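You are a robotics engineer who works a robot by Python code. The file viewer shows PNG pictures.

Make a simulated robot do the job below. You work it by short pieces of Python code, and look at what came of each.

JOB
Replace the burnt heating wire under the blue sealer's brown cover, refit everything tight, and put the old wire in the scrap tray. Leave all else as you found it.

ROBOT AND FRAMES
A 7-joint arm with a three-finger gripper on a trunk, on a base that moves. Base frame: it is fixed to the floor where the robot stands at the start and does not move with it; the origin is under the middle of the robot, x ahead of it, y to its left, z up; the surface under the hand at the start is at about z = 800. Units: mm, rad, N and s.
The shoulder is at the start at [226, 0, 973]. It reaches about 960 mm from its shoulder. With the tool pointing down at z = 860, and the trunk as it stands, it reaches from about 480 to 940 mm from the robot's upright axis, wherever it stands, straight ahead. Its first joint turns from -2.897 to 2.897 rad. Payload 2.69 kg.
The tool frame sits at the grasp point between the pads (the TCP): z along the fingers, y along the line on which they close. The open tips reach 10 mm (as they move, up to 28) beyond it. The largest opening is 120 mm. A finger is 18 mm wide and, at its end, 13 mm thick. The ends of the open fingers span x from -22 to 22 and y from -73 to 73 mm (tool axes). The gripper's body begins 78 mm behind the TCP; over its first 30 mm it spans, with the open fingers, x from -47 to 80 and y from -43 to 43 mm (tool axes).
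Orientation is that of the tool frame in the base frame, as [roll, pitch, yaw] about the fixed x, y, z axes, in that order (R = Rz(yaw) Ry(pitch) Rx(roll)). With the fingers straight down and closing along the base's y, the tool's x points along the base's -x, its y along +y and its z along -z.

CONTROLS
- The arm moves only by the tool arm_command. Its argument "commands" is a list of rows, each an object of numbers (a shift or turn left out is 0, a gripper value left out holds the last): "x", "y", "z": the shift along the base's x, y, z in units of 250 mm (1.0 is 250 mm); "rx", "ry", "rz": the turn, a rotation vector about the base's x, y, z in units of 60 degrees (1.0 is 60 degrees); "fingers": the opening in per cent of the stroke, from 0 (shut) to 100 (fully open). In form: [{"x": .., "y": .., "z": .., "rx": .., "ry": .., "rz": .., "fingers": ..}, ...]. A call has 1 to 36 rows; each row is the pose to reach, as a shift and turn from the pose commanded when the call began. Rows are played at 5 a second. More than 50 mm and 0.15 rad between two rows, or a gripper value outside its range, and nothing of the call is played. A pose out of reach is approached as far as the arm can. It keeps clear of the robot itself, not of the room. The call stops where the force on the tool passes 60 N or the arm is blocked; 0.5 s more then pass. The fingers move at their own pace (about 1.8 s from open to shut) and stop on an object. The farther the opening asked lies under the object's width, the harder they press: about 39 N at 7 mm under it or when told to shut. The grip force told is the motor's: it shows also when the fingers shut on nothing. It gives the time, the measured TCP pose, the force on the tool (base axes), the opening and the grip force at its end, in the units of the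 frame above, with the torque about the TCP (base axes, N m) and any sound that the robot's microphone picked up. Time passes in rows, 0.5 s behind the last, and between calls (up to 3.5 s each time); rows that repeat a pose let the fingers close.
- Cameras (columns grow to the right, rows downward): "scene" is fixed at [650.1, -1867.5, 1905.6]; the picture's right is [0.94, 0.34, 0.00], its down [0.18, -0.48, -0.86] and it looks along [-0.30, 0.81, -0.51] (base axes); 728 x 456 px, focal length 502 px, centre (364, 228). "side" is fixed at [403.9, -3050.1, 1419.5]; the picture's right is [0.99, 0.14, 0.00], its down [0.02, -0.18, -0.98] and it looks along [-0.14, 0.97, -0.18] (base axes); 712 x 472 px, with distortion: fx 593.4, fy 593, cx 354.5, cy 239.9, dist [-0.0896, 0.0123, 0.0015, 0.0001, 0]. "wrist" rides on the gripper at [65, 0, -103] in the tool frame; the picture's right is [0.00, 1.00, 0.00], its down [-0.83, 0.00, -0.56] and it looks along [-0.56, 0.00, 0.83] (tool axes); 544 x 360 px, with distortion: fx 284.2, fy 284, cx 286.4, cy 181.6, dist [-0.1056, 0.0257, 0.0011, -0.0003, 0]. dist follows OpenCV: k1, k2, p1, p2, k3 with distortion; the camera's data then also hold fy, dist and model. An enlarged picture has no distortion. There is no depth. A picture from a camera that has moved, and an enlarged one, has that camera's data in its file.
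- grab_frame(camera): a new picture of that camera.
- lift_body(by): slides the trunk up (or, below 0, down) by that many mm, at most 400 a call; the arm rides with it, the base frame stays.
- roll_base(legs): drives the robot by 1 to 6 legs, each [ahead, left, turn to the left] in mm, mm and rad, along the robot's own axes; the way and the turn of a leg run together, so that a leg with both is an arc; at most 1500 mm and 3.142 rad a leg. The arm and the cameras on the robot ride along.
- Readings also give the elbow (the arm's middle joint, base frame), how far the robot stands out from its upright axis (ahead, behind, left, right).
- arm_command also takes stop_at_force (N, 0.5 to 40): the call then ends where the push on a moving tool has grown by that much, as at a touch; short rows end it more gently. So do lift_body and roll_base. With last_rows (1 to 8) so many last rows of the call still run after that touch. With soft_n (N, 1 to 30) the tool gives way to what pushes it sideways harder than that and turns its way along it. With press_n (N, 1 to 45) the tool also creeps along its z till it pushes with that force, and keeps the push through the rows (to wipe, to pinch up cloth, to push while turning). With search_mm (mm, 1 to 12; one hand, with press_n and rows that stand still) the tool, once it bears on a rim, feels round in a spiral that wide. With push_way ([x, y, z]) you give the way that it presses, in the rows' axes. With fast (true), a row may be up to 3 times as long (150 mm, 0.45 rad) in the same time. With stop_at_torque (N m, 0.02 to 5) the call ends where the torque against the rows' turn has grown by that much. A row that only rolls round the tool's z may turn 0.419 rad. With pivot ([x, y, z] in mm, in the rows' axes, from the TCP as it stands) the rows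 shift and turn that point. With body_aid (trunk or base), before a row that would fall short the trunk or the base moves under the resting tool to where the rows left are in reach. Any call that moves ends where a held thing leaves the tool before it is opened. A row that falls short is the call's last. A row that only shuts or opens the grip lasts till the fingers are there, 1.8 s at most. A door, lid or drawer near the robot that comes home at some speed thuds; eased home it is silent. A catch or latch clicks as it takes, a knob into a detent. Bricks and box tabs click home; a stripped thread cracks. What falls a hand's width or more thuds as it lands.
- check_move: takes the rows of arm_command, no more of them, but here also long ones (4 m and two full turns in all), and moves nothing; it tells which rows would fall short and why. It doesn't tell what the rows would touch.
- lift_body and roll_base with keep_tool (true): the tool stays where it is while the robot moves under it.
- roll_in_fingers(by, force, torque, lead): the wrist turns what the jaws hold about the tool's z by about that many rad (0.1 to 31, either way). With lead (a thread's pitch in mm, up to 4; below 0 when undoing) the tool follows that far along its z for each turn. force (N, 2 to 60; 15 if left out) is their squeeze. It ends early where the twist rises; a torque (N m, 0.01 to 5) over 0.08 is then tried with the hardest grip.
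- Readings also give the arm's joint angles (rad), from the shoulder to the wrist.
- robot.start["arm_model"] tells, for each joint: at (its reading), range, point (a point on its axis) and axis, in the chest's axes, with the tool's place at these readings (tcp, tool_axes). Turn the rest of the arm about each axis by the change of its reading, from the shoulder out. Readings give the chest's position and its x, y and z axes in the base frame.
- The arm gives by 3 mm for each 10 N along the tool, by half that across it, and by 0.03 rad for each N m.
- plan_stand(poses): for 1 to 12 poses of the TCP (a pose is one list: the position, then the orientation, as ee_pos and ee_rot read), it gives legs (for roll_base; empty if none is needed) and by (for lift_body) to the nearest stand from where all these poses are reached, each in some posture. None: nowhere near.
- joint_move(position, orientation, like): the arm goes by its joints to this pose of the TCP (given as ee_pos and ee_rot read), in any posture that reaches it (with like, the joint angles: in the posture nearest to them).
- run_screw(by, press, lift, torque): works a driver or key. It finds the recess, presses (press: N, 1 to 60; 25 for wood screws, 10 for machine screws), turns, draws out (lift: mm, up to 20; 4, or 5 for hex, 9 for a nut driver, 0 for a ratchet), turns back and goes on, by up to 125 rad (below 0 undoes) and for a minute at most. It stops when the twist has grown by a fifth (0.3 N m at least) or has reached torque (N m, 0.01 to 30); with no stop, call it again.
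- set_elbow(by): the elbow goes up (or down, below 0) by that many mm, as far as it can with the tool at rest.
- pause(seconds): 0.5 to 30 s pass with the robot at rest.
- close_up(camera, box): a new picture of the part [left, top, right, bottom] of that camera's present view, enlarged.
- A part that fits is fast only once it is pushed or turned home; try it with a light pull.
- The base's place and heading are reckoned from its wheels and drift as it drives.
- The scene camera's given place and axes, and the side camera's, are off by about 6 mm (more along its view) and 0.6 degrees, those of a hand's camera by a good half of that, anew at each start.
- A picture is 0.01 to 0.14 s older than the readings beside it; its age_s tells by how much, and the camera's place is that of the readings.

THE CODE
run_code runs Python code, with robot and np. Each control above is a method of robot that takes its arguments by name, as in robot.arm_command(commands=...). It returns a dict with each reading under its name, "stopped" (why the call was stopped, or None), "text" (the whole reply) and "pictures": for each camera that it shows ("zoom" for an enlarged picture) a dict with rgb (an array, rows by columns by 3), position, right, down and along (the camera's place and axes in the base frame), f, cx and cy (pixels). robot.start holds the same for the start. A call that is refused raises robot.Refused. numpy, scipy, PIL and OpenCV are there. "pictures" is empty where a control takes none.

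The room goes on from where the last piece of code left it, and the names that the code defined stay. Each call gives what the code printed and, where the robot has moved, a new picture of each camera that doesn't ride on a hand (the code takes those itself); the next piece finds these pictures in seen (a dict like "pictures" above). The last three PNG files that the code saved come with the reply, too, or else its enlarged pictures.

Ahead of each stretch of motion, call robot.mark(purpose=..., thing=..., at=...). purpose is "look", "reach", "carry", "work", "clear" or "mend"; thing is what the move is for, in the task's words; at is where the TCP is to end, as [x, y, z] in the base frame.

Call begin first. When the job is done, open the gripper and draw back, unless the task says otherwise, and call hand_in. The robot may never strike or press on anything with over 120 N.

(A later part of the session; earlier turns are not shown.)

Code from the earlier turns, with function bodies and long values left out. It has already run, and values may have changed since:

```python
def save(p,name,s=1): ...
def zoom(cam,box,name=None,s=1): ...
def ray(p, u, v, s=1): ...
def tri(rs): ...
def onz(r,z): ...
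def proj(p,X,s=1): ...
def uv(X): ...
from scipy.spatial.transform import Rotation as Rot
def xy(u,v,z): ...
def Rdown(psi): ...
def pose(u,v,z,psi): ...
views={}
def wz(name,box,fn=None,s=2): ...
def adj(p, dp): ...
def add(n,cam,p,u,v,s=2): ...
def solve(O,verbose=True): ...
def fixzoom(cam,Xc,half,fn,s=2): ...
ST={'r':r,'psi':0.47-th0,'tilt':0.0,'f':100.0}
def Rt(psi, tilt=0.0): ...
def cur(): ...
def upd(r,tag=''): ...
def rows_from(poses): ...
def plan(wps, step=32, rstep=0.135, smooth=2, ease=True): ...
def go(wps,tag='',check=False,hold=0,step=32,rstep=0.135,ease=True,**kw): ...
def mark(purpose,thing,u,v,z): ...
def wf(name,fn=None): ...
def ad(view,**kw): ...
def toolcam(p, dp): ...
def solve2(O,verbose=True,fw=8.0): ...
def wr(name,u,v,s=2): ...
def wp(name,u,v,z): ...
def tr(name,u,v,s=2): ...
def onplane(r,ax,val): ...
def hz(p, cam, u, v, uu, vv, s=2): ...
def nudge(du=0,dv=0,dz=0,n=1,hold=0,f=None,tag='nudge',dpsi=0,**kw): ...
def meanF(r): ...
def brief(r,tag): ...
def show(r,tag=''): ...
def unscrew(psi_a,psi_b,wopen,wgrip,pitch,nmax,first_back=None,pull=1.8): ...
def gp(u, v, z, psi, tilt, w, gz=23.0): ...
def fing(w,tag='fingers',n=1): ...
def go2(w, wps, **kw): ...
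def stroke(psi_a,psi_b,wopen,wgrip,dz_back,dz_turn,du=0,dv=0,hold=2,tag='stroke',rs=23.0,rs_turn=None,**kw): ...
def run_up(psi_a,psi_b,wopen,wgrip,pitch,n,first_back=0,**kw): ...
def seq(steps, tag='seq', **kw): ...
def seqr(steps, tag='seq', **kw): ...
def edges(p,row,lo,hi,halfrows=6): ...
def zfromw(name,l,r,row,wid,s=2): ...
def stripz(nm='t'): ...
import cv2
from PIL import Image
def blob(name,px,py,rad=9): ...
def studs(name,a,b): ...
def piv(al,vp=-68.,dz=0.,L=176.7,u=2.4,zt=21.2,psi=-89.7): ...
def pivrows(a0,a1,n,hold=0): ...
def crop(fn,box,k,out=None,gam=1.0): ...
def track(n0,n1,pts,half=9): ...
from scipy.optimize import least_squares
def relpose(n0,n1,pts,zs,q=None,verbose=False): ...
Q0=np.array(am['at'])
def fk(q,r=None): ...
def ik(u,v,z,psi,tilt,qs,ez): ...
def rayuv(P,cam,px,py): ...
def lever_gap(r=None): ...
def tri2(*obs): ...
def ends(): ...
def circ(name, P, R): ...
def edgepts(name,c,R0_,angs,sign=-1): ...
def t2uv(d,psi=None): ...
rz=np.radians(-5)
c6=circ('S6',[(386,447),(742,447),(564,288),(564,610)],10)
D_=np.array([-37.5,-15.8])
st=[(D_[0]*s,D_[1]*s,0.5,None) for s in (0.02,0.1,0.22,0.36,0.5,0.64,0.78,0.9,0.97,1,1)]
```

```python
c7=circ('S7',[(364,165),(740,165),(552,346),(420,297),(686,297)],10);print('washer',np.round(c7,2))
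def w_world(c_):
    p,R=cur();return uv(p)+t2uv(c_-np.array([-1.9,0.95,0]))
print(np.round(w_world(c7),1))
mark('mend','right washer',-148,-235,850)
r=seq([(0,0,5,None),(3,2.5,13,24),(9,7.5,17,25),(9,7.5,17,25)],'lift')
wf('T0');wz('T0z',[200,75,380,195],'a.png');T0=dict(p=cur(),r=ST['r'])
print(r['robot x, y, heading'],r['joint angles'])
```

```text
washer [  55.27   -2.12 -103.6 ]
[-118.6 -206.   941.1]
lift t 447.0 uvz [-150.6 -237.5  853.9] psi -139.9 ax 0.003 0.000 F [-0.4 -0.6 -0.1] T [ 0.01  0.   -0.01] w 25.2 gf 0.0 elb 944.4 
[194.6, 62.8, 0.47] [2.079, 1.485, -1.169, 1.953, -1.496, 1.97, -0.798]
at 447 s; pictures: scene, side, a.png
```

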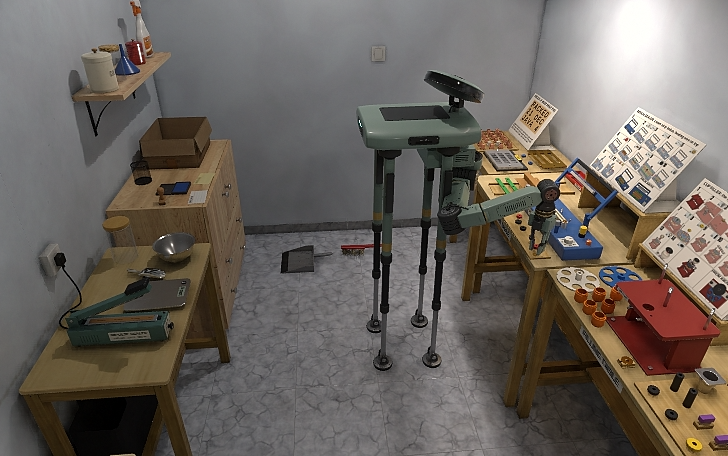

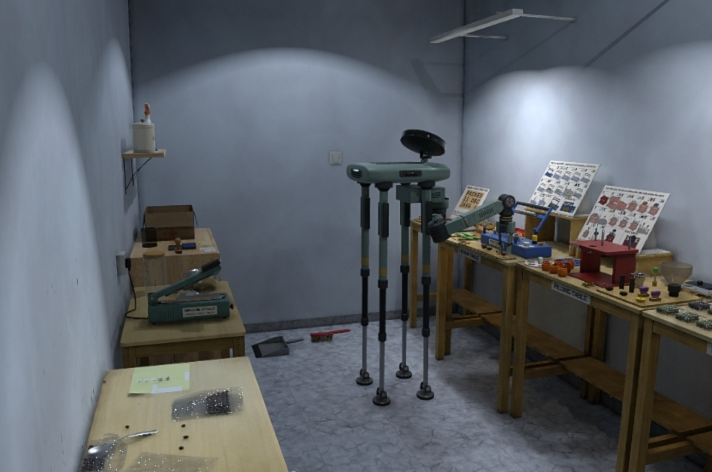

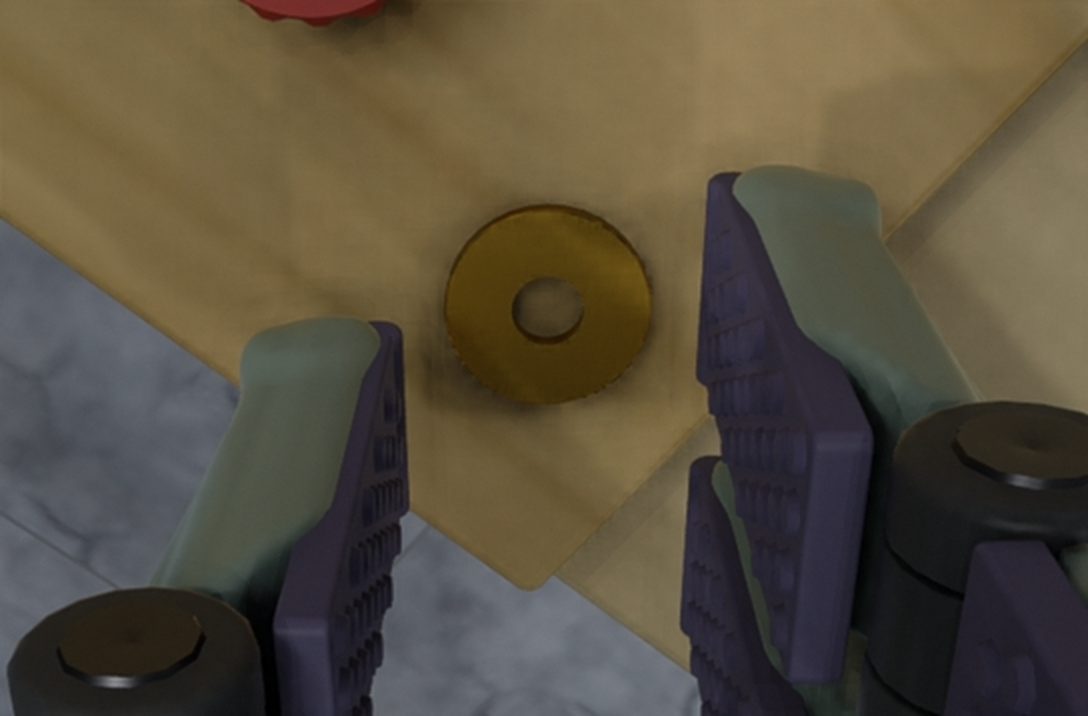

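```python
def fake(back,left,turn):
    r=dict(ST['r']);x,y,h=r['robot x, y, heading'];hm=h+turn/2
    nx,ny=x+back*np.cos(hm)-left*np.sin(hm),y+back*np.sin(hm)+left*np.cos(hm)
    Rz=Rot.from_rotvec([0,0,turn]).as_matrix();cp=np.array(r['chest position'])-[x,y,0]
    r['chest position']=Rz@cp+[nx,ny,0];r['chest axes']=(Rz@np.array(r['chest axes']).T).T;return r
keep=ST['r'];ST['r']=fake(-75,-25,-0.44);print('shoulder',np.round(uv(fk(Q0)[2][1])))
q=np.array([1.5,1.8,-1.2,2,-1.1,1.7,-0.3])
for nm,tgt,ez in (('corner',(-178,-254,835,-140,-14),1020),('redL',(-110,50,842,-45,0),1030),('blk',(-131,4,840,-90,0),1030),('studL',(2.7,123.6,922,-30,0),1080),('studL',(2.7,123.6,922,-260,0),1080),('studR',(2.8,-126,922,-275,0),1080),('studR',(2.8,-126,922,-45,0),1080),('F',(-44.5,-1,897,-300,0),1070),('B',(49.7,-1,897,12,4.6),1070),('bar',(-85,337,842,-90,0),1040),('cover',(63,330,853,-90,0),1040)):
    qs=q.copy();qs[6]=-0.95-np.radians(tgt[3]+90)
    qq,PP,e=ik(*tgt,qs,ez);print(nm,tgt[3],np.round(qq,2),'elb',np.round(PP[3]),round(e,2))
ST['r']=keep
cT0=circ('T0z',[(446,305),(651,305),(549,211),(549,403)],10);print(cT0,np.round(w_world(cT0),1))
```

```text
shoulder [-437.   59.  964.]
corner -140 [ 1.67  1.71 -1.37  2.09 -1.2   1.48 -0.66] elb [-580. -269. 1020.] 0.0
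redL -45 [ 0.82  1.73 -1.27  2.34 -1.25  1.67 -1.2 ] elb [-285. -263. 1030.] 0.0
blk -90 [ 0.99  1.73 -1.26  2.39 -1.24  1.66 -0.54] elb [-344. -285. 1030.] 0.0
studL -30 [ 0.44  1.87 -1.28  1.87 -1.19  1.75 -1.52] elb [-187. -175. 1080.] 0.0
studL -260 [ 0.44  1.87 -1.28  1.87 -1.19  1.75  2.49] elb [-187. -175. 1080.] 0.0
studR -275 [ 0.92  1.88 -1.32  1.75 -1.22  1.75  2.15] elb [-323. -264. 1080.] 0.0
studR -45 [ 0.92  1.88 -1.32  1.75 -1.22  1.75 -1.86] elb [-323. -264. 1080.] 0.0
F -300 [ 0.83  1.84 -1.26  2.06 -1.18  1.71  2.98] elb [-294. -256. 1070.] 0.0
B 12 [ 0.68  1.85 -1.35  1.8  -1.29  1.64 -2.58] elb [-246. -229. 1070.] 0.0
bar -90 [-0.08  1.77 -1.4   1.95 -1.32  1.65  0.07] elb [ -93.  -23. 1040.] 0.0
cover -90 [-0.15  1.78 -1.47  1.46 -1.38  1.69 -0.34] elb [ -88.    5. 1040.] 0.0
[  55.28   -1.67 -103.6 ] [-108.9 -198.7  957.6]
at 447 s; pictures: none, as the robot has not moved
```

```python
def circ(name,P,R,z0=35.):
    rays=[tr(name,*p) for p in P]
    m=np.mean([onplane(r_,2,z0) for r_ in rays],axis=0)
    def res(x): return [np.linalg.norm((onplane(r_,2,x[2])-x)[:2])-R for r_ in rays]
    s=least_squares(res,m,bounds=([-300,-300,-20],[300,300,300]));return s.x
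cT0=circ('T0z',[(446,305),(651,305),(549,211),(549,403)],10,47);W0=w_world(cT0);print(np.round(cT0,2),np.round(W0,1))
r=upd(robot.roll_base(legs=[[-75,-25,-0.44]],keep_tool=True),'base')
print(r['robot x, y, heading'],r['joint angles'],r['stopped'])
wf('T1');wz('T1z',[200,75,380,195],'a.png')
```

```text
[ 1.73  0.13 48.56] [-148.3 -234.6  805.3]
base t 451.2 uvz [-154.2 -241.3  854.6] psi -140.4 ax 0.009 0.000 F [ 0.4 -0.5 -0.8] T [-0.01  0.02  0.01] w 25.2 gf 0.0 elb 982.0 
[126.4, 25.3, 0.022] [1.414, 1.597, -1.234, 2.072, -1.384, 1.841, -0.417] None
at 451 s; pictures: scene, side, a.png
```

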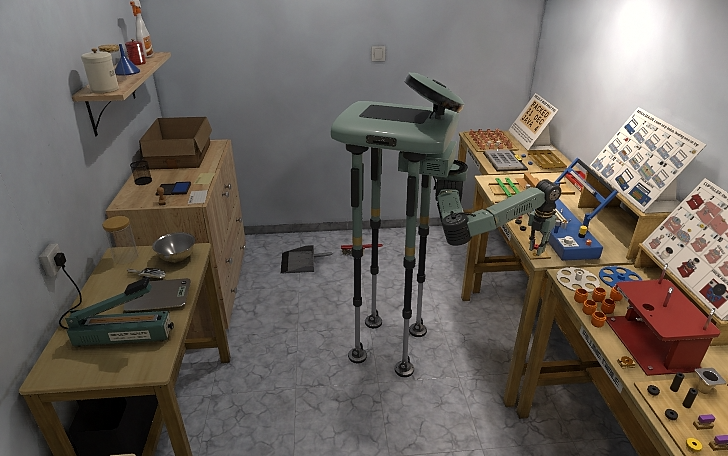

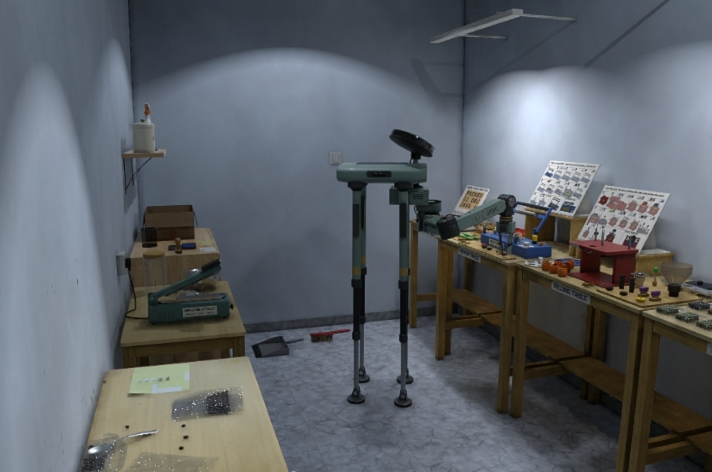

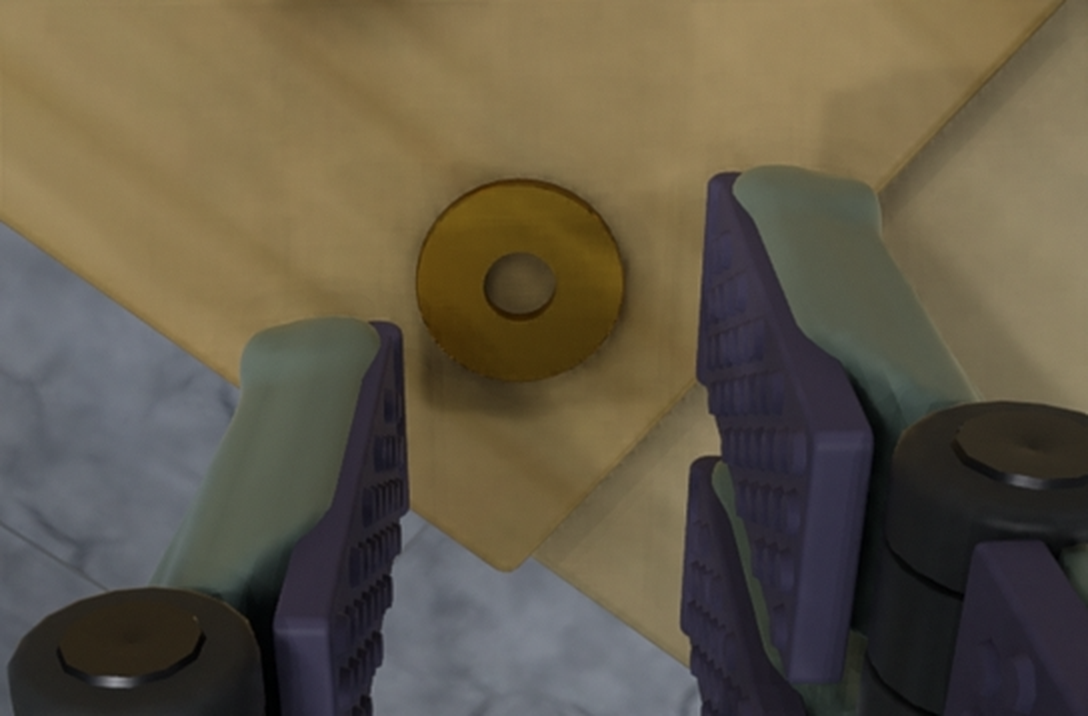

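```python
cT1=circ('T1z',[(417,281),(624,281),(520,184),(520,380)],10,47);W1=w_world(cT1);print(np.round(cT1,2),np.round(W1,1),np.round(W1-W0,1))
for n,E in (('T0z',((1086,37),(890,238),(708,417),(560,568))),('T1z',((1063,2),(880,188),(695,382),(540,543)))):
    P=np.array([wp(n,*p,806.5) for p in E]);k=np.polyfit(P[:,0],P[:,1],1);print(n,np.round(P[:,:2],1).tolist(),round(np.degrees(np.arctan(k[0])),2))
print(wp('T0z',549,307,808.3),wp('T1z',520,282,808.3))
pp=[(500,150),(370,45),(1000,130),(1030,250),(120,60),(960,400)]
A=np.hstack([views['T0']['rgb'],views['T1']['rgb']]);Image.fromarray(A).resize((2176,720)).save('a.png')
```

```text
[ 4.4  -2.6  48.29] [-151.2 -234.5  806.3] [-2.9  0.   1. ]
T0z [[-99.3, -255.7], [-123.1, -256.1], [-147.8, -256.0], [-170.9, -256.3]] 0.36
T1z [[-99.1, -256.9], [-120.9, -256.7], [-146.3, -256.9], [-170.3, -257.0]] 0.09
[-148.7  -235.51  808.3 ] [-148.87 -236.32  808.3 ]
at 451 s; pictures: none, as the robot has not moved
```

```python
mark('reach','right washer',-149.5,-235.5,836.5)
r=seq([(1.8,4.6,-6,24),(2.6,6.8,-12.5,24),(2.6,6.8,-16,24),(2.6,6.8,-16.5,24)],'to washer')
wz('T2',[235,100,345,175],'a.png')
print(r['joint angles'])
```

```text
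to washer t 452.3 uvz [-150.3 -234.5  838.3] psi -140.4 ax 0.007 -0.001 F [-0.  -0.3  0.3] T [0.   0.01 0.  ] w 24.3 gf 0.0 elb 1016.2 
[1.443, 1.695, -1.333, 2.1, -1.347, 1.702, -0.419]
at 452 s; pictures: scene, side, a.png
```

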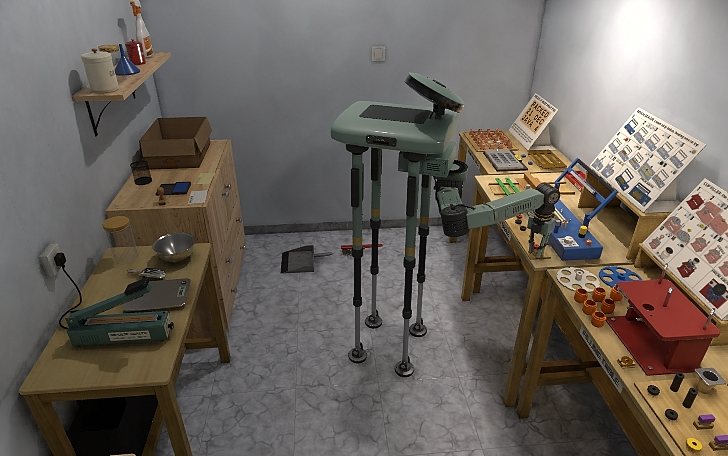

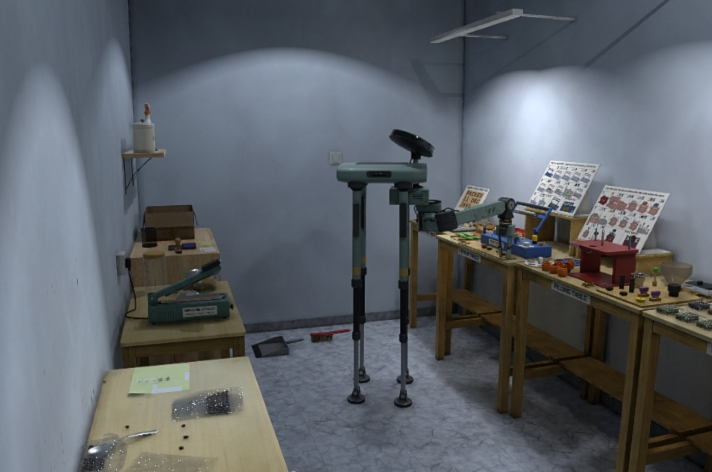

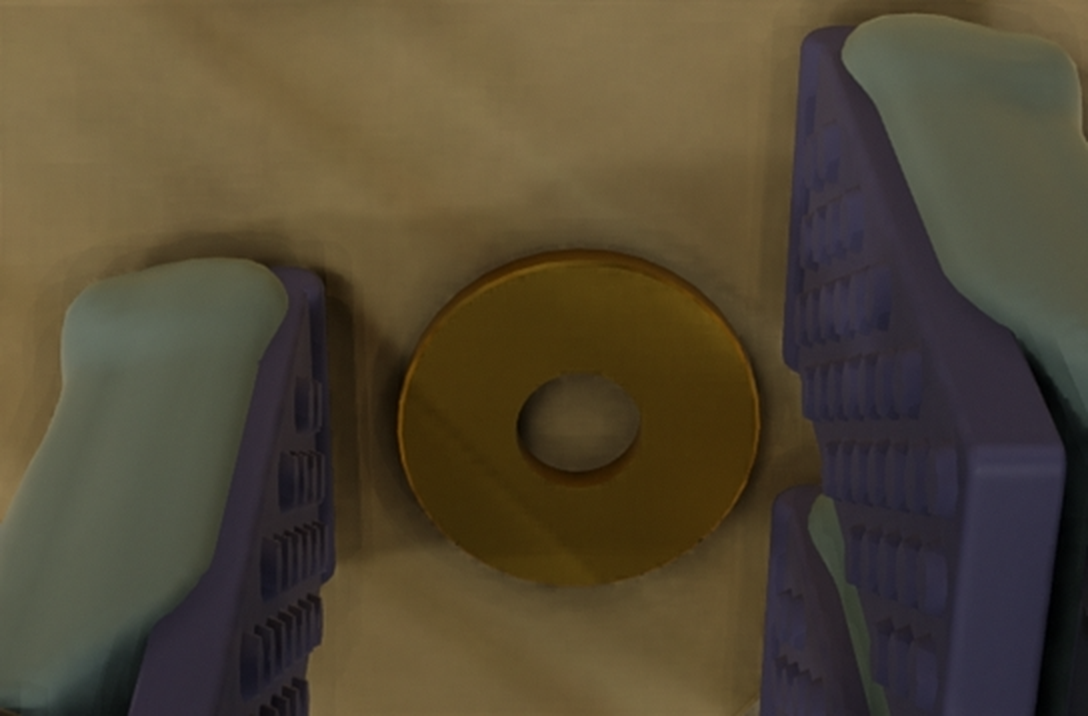

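```python
c=circ('T2',[(402,422),(756,422),(579,264),(579,586)],10);print(np.round(c,2))
Fr=np.array([wp('T0z',*p,806.5) for p in ((2,220),(238,386),(415,516),(512,586))]);print(np.round(Fr,1))
wc=wp('T0z',549,307,808.3);a0=wc[0]-np.mean(Fr[2:,0]);b0=wc[1]+256.1;print(a0,b0)
r=seq([(0.3,-0.3,-1.0,24),(0.3,-0.3,-1.5,17.9),(0.3,-0.3,-1.6,17.9)],'cage')
mark('work','right washer, slid to the corner of the plank',-171,-250,836.4)
D_=np.array([-(a0-6.0),-(b0-6.0)])
st=[(D_[0]*s,D_[1]*s,0,None) for s in (0,0,0.05,0.15,0.3,0.45,0.6,0.75,0.88,0.96,1,1)]
r=seq(st,'slide washer',press_n=1.5)
wz('T3',[235,100,345,175],'a.png')
fixzoom('side',xy(-160,-250,815),10,'b.png')
fixzoom('scene',xy(-160,-250,815),14,'c.png');pass
```

```text
[-2.42  1.47 32.39]
[[-176.  -191.   806.5]
 [-175.7 -217.8  806.5]
 [-176.  -240.5  806.5]
 [-176.  -253.8  806.5]]
27.257958704638384 20.590177795135247
cage t 453.1 uvz [-149.1 -234.5  835.3] psi -140.4 ax 0.007 -0.001 F [-1.2 -0.7  1.7] T [-0.04  0.04  0.02] w 18.4 gf 2.6 elb 1018.0 
slide washer t 455.9 uvz [-169.7 -248.6  837.6] psi -140.6 ax 0.014 -0.004 F [0.4 0.8 2. ] T [ 0.03 -0.01 -0.01] w 17.0 gf 0.1 elb 1011.2
at 456 s; pictures: scene, side, a.png, b.png, c.png
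```

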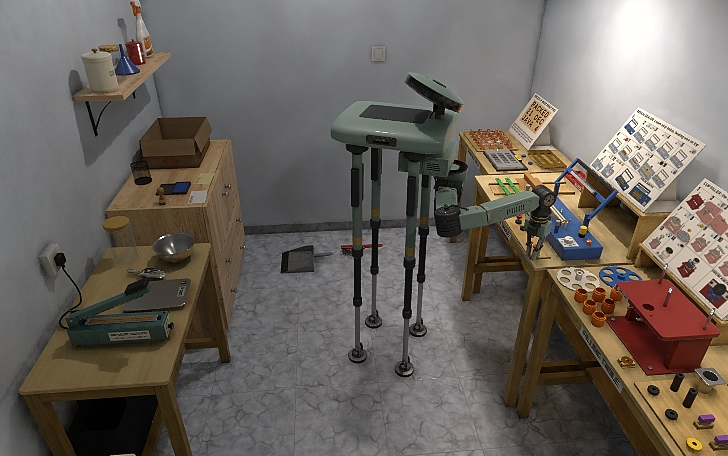

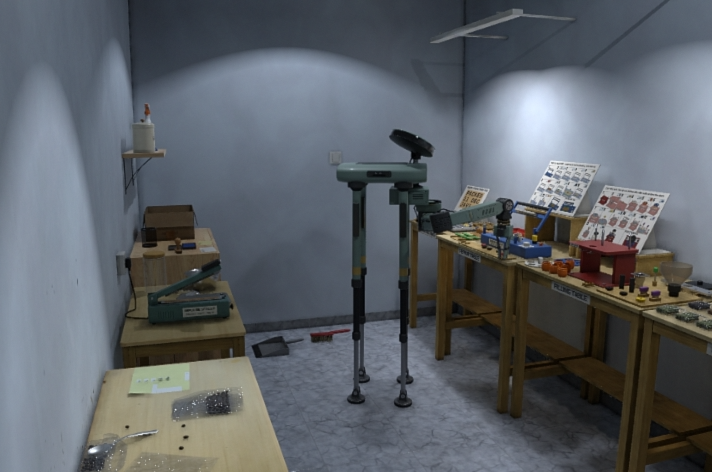

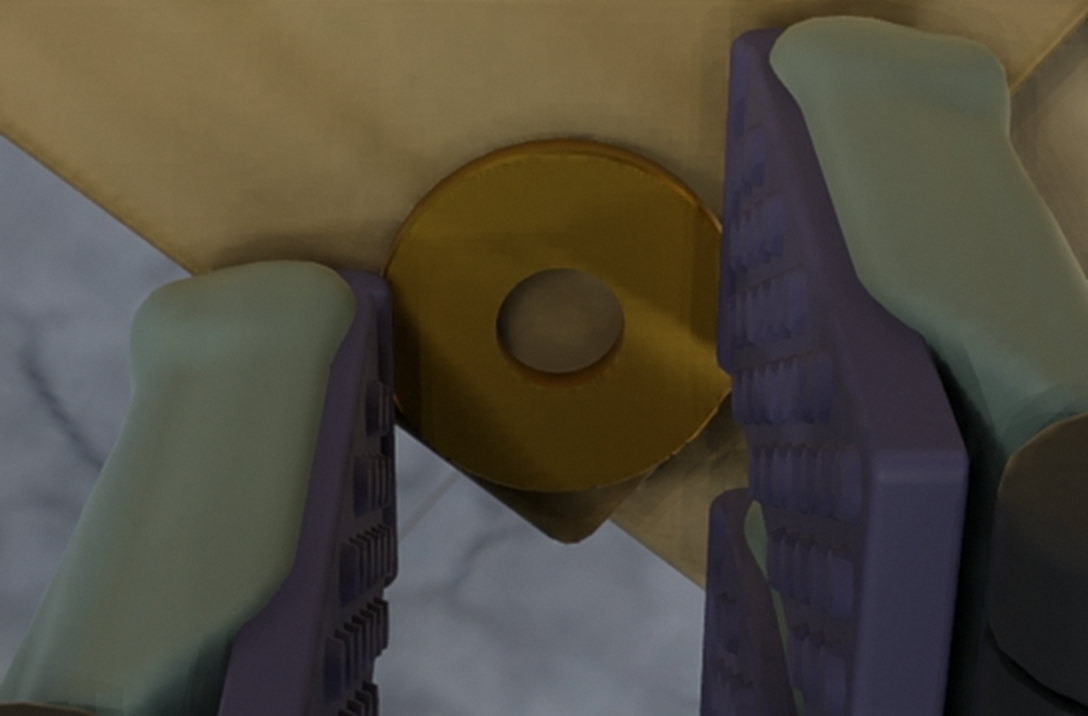

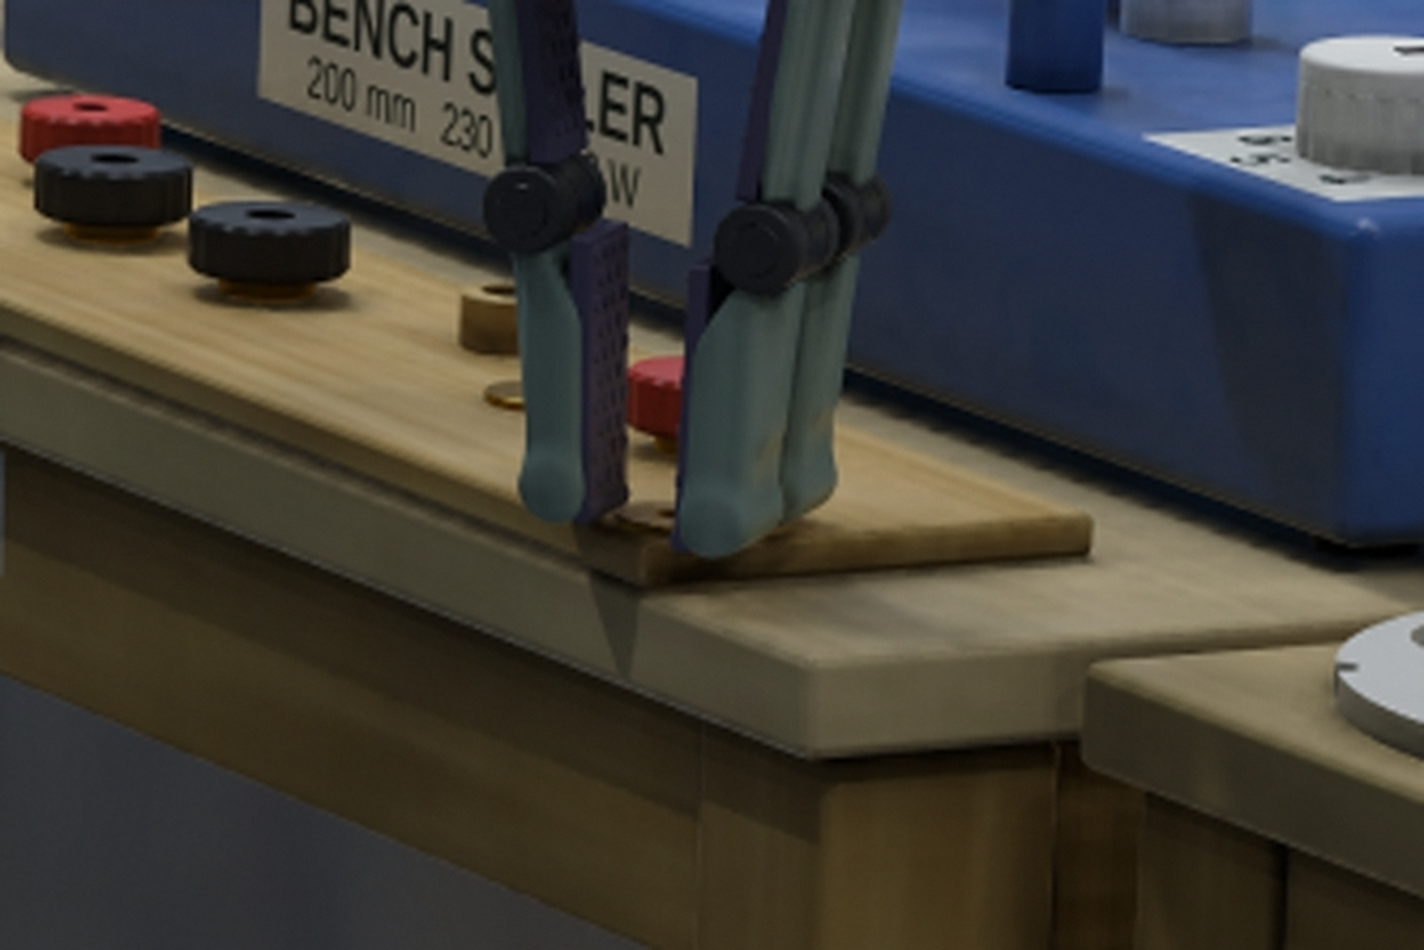

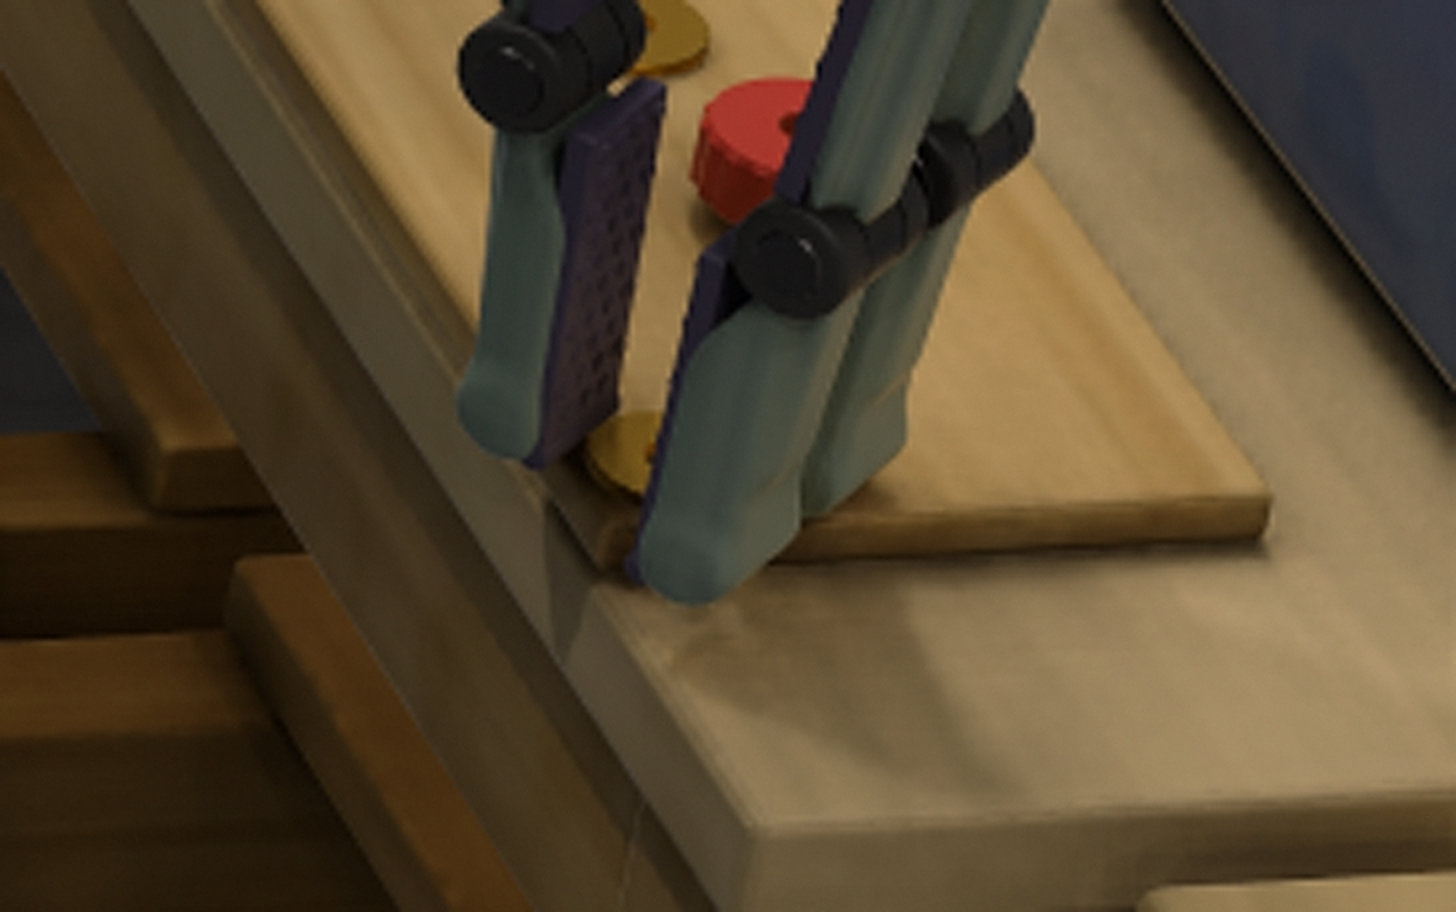

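```python
def edgepts2(name,c,R0_,angs,asp=0.93,rng=0.09):
    g=cv2.resize(views[name]['rgb'],None,fx=2,fy=2,interpolation=cv2.INTER_CUBIC).astype(np.float32);g=cv2.GaussianBlur(g,(0,0),1.5);L=g[...,2]/(g[...,0]+20)
    out=[]
    for a in np.radians(angs):
        rr=np.arange(R0_*(1-rng),R0_*(1+rng),0.25);xs=c[0]+rr*np.cos(a);ys=c[1]+rr*np.sin(a)*asp
        v=cv2.remap(L,xs[None].astype(np.float32),ys[None].astype(np.float32),cv2.INTER_LINEAR)[0]
        k=np.argmax(np.gradient(v));out.append((xs[k]+.5,ys[k]+.5))
    return out
def washer_sil(name,c,R_,angs,t=1.5):
    # silhouette: near half = bottom edge, far half = top edge
    P=edgepts2(name,c,R_,angs);rays=[tr(name,*p) for p in P];m=np.mean([onplane(r_,2,31.) for r_ in rays],axis=0)
    def res(x): return [np.linalg.norm((onplane(r_,2,x[2]+(t if np.sin(np.radians(a))<-0.05 else 0))-x)[:2])-10 for r_,a in zip(rays,angs)]
    s=least_squares(res,m,bounds=([-300,-300,-20],[300,300,300]),loss='soft_l1',f_scale=0.05);return s.x,np.round(np.abs(s.fun).max(),2)
AA=list(range(60,121,10))+list(range(220,321,10))
for n,c_,R_ in (('S1',(553,340),174),('S2',(556,409),180),('S3',(567,431),181),('S6',(564,442),181),('T2',(579,418),180),('T3',(561,316),186),('S4',(565,391),178)):
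    x,e=washer_sil(n,c_,R_,AA);print(n,np.round(x,2),e)
def corner(name,cw,Eend,Efront,zadd=1.9):
    z=cw[2]+zadd
    e=np.array([t2uv(onplane(tr(name,*p),2,z)-np.r_[cw[:2],z])[:2] for p in Eend]);f=np.array([t2uv(onplane(tr(name,*p),2,z)-np.r_[cw[:2],z])[:2] for p in Efront])
    print('end',np.round(e,2).tolist(),'front',np.round(f,2).tolist())
x,_=washer_sil('T3',(561,316),186,AA)
corner('T3',x,((1085,20),(1012,92),(660,466),(590,535)),((2,136),(190,274),(398,425),(470,478),(550,538)))
```

```text
S1 [ 0.66 -0.02 36.19] 0.03
S2 [ 0.15  0.11 28.29] 0.19
S3 [-0.74  0.68 27.39] 0.67
S6 [-2.17  0.52 29.02] 0.08
T2 [-1.3   1.42 30.37] 0.1
T3 [ 4.77  0.31 30.64] 0.84
S4 [-0.7   0.62 32.23] 0.32
end [[29.59, -10.51], [24.51, -10.33], [-3.62, -10.5], [-9.54, -10.31]] front [[-11.03, 29.16], [-11.08, 16.95], [-11.05, 2.59], [-11.07, -2.64], [-11.16, -8.65]]
at 456 s; pictures: none, as the robot has not moved
```

```python
r=seq([(0,0,1.8,None),(2.5,2.4,2.0,23.5),(4.1,4.0,1.0,23.5),(4.1,4.0,-1.0,23.5),(4.1,4.0,-1.4,19.2),(4.1,4.0,-1.4,19.2)],'cage')
wz('T4',[235,100,345,175],'a.png')
x,e=washer_sil('T4',(564,430),182,AA);print(np.round(x,2),e)
```

```text
cage t 457.7 uvz [-167.1 -245.8  835.8] psi -140.4 ax 0.008 -0.000 F [-0.5  0.8  1.5] T [0.04 0.05 0.02] w 19.5 gf 1.0 elb 1008.9 
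[-0.71  0.7  29.3 ] 1.53
at 458 s; pictures: scene, side, a.png
```

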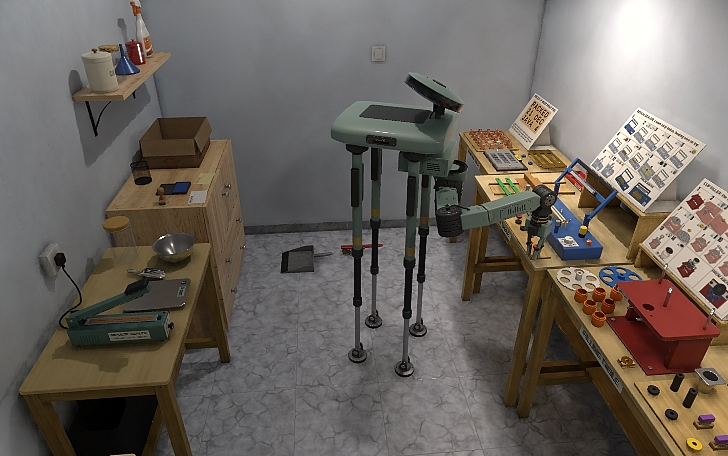

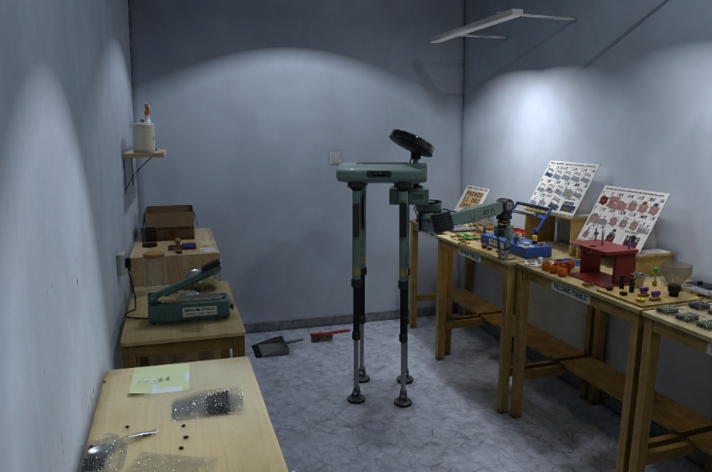

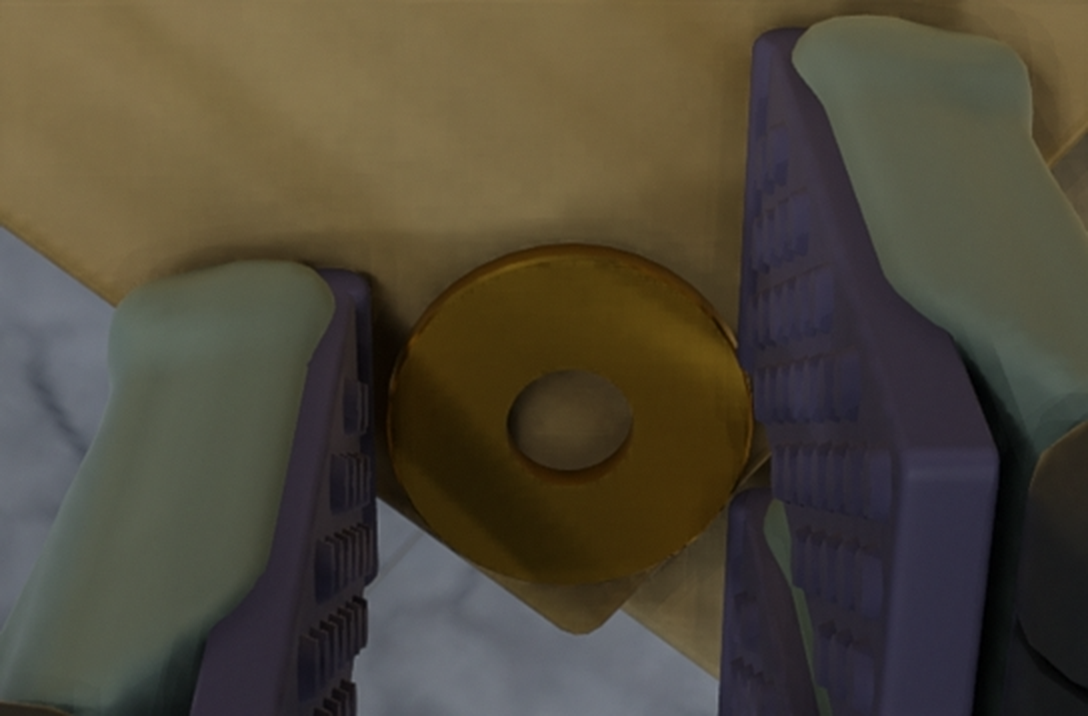

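```python
r=seq([(0,0,-0.3,18.4),(0,0,-0.3,18.4)],'snug')
D_=np.array([-6.3,-5.8])
st=[(D_[0]*s,D_[1]*s,-0.15*(s>0),None) for s in (0.1,0.25,0.42,0.6,0.76,0.9,1,1)]
r=seq(st,'slide washer')
wz('T5',[235,100,345,175],'a.png')
x,e=washer_sil('T5',(564,425),182,list(range(220,321,10))+[170,180,190,60,70,110,120]);print(np.round(x,2),e)
fixzoom('side',xy(-160,-250,815),10,'b.png');pass
```

```text
snug t 458.8 uvz [-166.5 -245.6  835.7] psi -140.4 ax 0.007 0.001 F [-0.9 -0.2  2.5] T [-0.01 -0.    0.02] w 18.4 gf 0.1 elb 1009.5 
slide washer t 460.5 uvz [-172.6 -250.9  836.4] psi -140.5 ax 0.009 0.005 F [2.1 1.6 4.3] T [ 0.15 -0.03 -0.06] w 18.4 gf 0.0 elb 1010.6 
[-1.03  0.7  30.79] 1.36
at 461 s; pictures: scene, side, a.png, b.png
```

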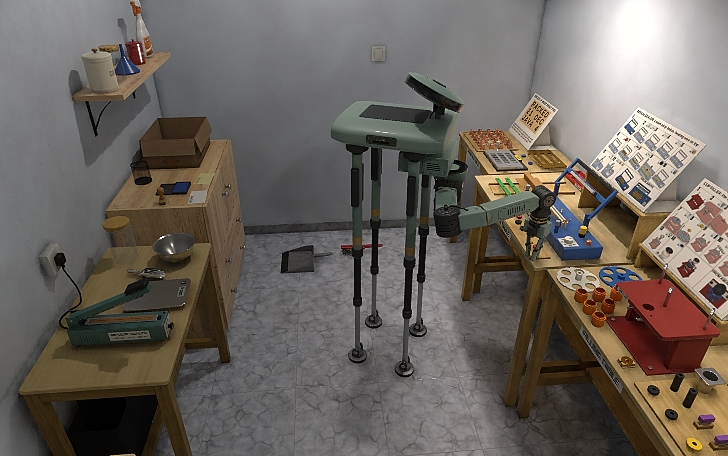

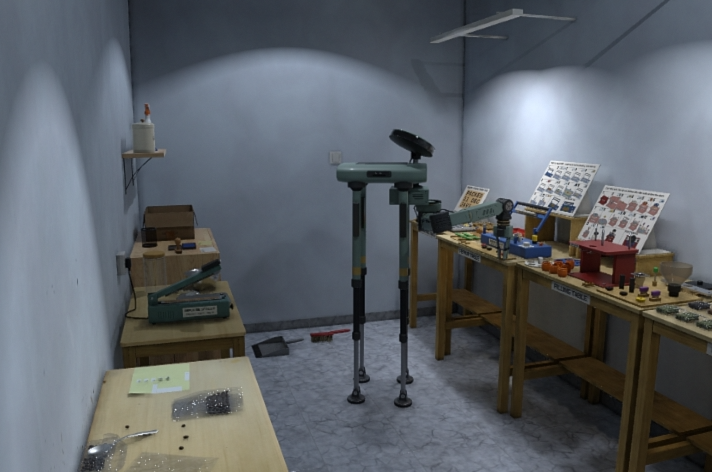

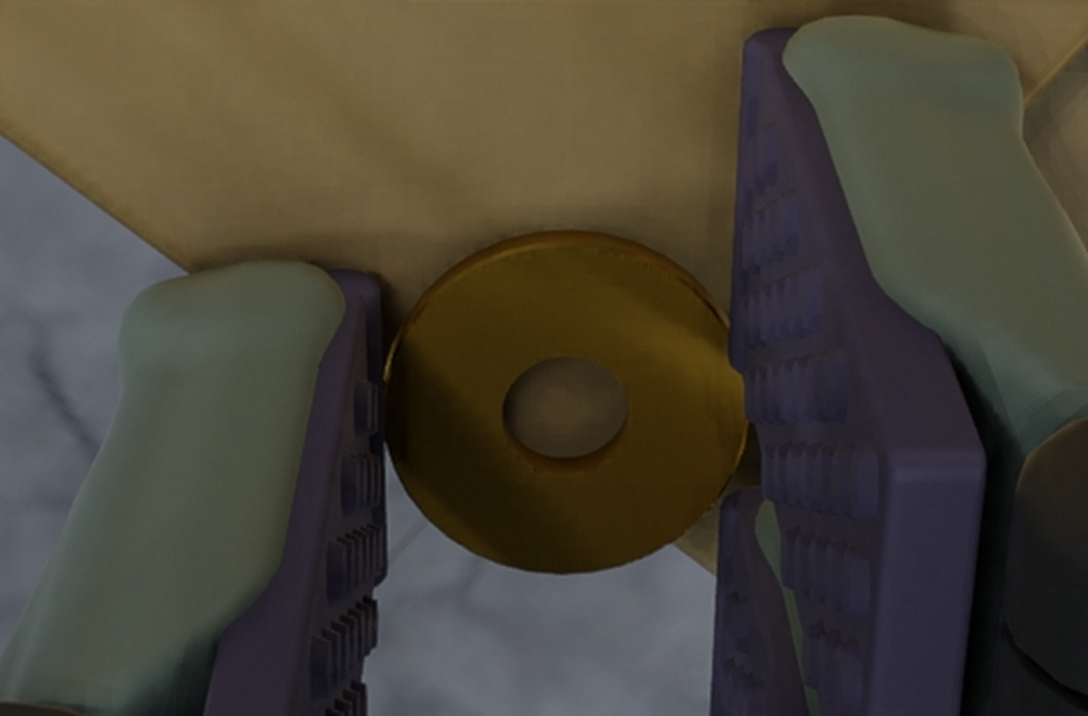

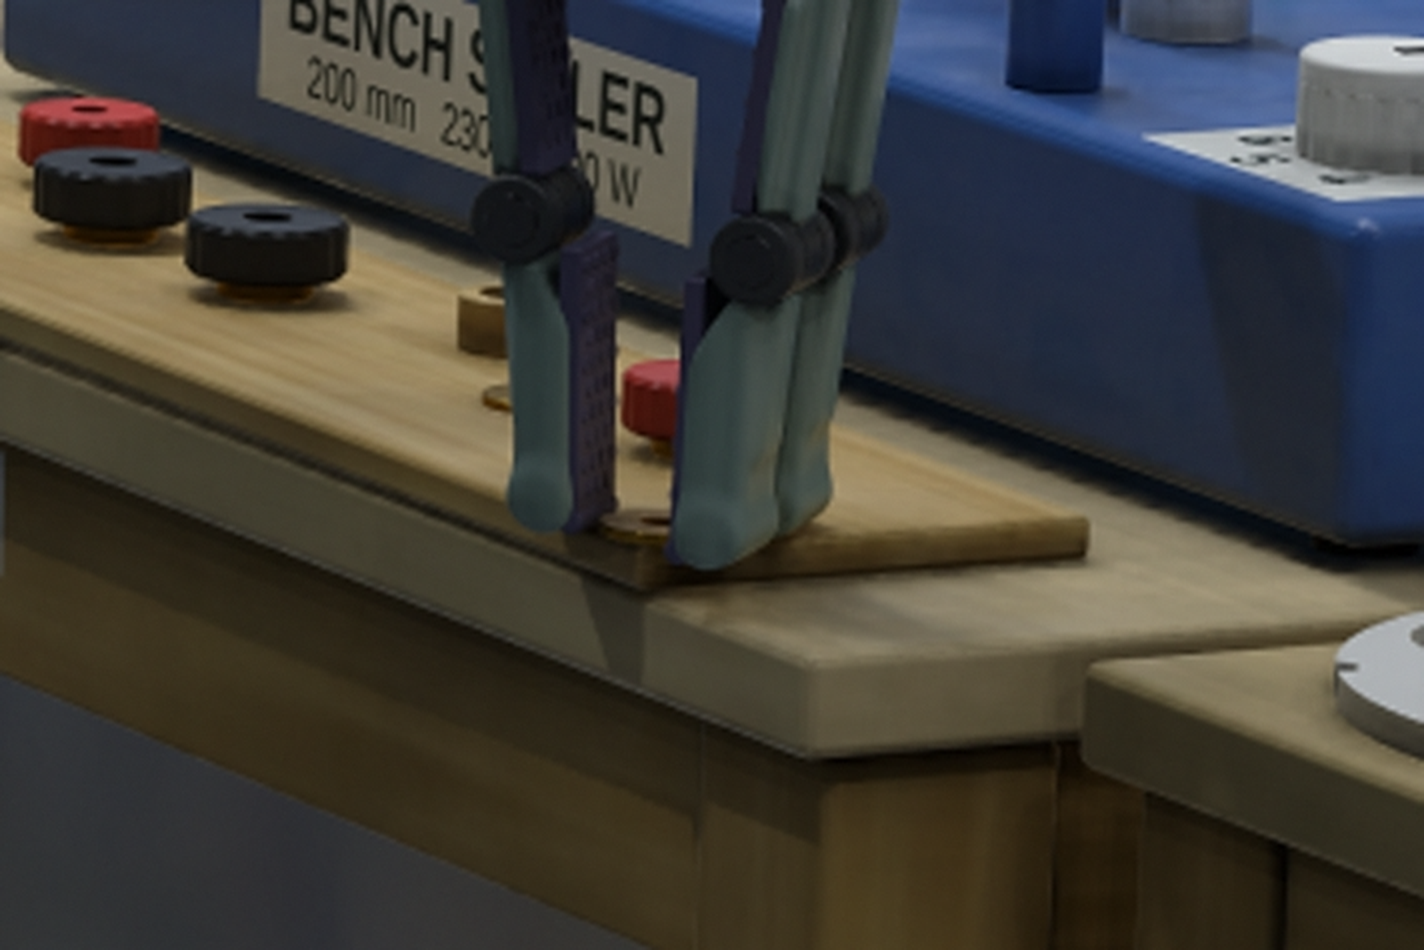

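```python
x=circ('T5',[(386,405),(748,405),(566,243),(566,573)],10);print(np.round(x,2))
for z in (28.9,):
    x=np.r_[onplane(tr('T5',566,414),2,z)];print(x)
    corner('T5',x,((1086,43),(1024,108)),((2,135),(190,273)))
x4=np.r_[onplane(tr('T4',570,427),2,28.9)]
corner('T4',x4,((1086,128),(1048,167),(770,457),(600,625)),((2,226),(116,305),(380,499),(560,627)))
wz('T5w',[200,75,380,195],'a.png')
fixzoom('scene',xy(-160,-250,815),14,'c.png');pass
```

```text
[-0.21  0.74 30.02]
[ 0.35  0.66 28.9 ]
end [[32.19, -7.65], [27.77, -7.66]] front [[-7.12, 32.41], [-7.15, 20.35]]
end [[29.52, -10.25], [26.78, -10.25], [5.0, -10.48], [-9.35, -10.22]] front [[-10.87, 30.31], [-10.74, 23.04], [-10.98, 4.75], [-10.93, -8.51]]
at 461 s; pictures: a.png, c.png
```

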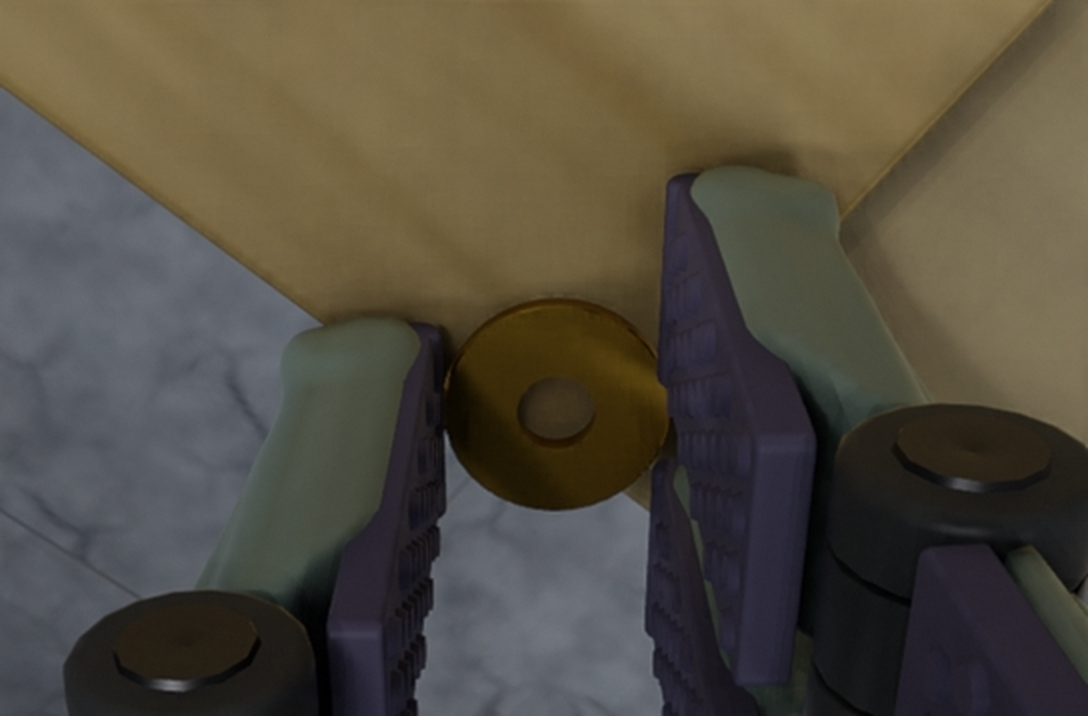

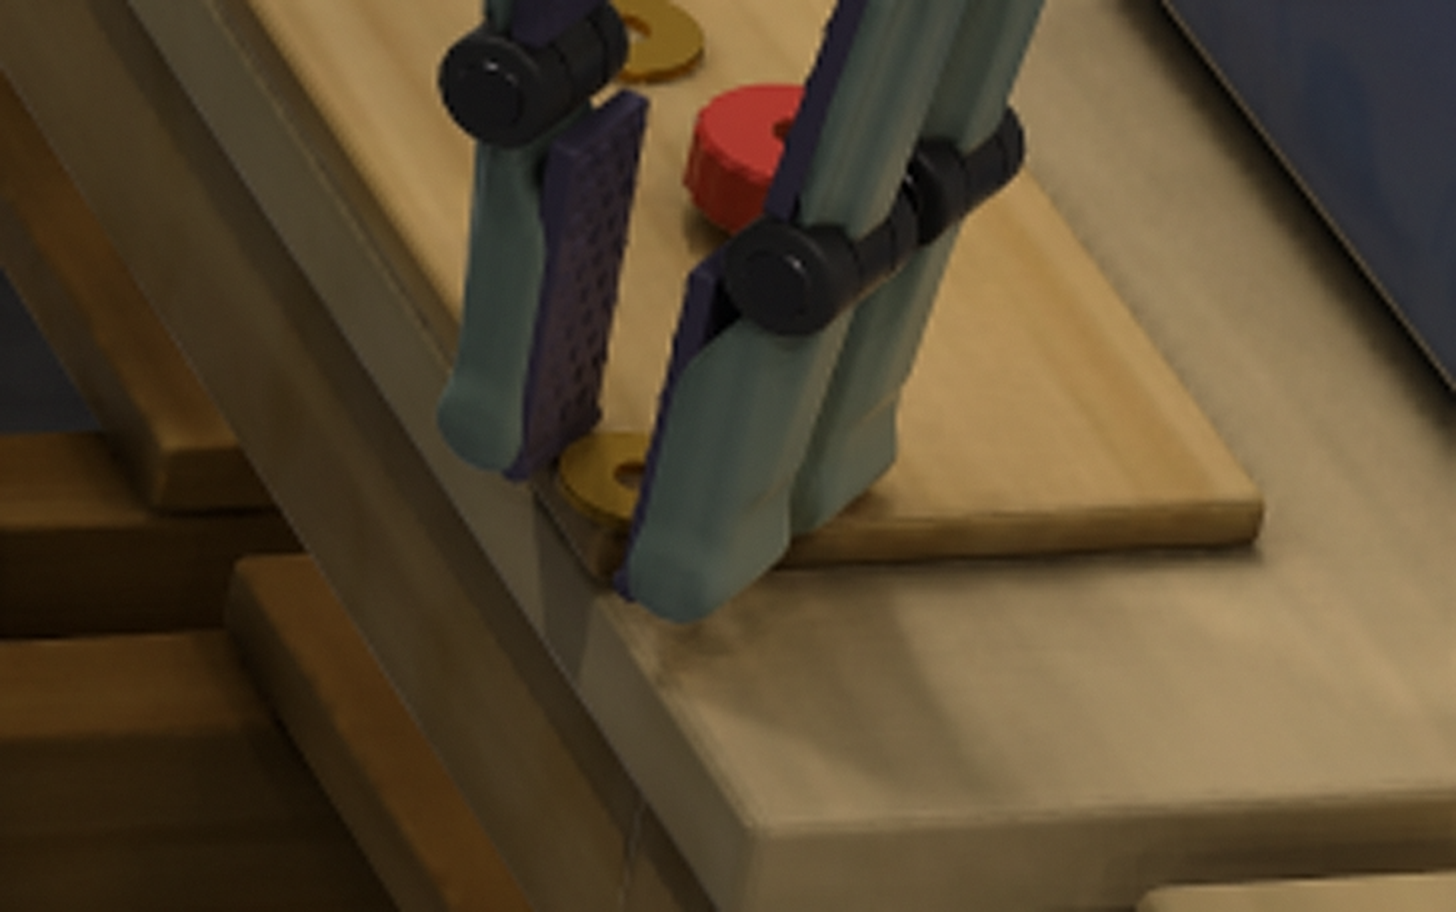

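```python
r=seq([(0,0,0.8,None),(-0.7,-0.9,0.9,None),(-1.5,-1.9,0.9,None),(-2.1,-2.7,0.9,None),(-2.1,-2.7,0.9,None)],'slide washer')
wz('T6',[235,100,345,175],'a.png')
fixzoom('side',xy(-160,-250,815),10,'b.png');pass
```

```text
slide washer t 461.6 uvz [-174.5 -253.   836.2] psi -140.5 ax 0.007 -0.000 F [ 0.4  0.  -1.2] T [ 0.    0.   -0.04] w 18.9 gf 0.5 elb 1009.1
at 462 s; pictures: scene, side, a.png, b.png
```

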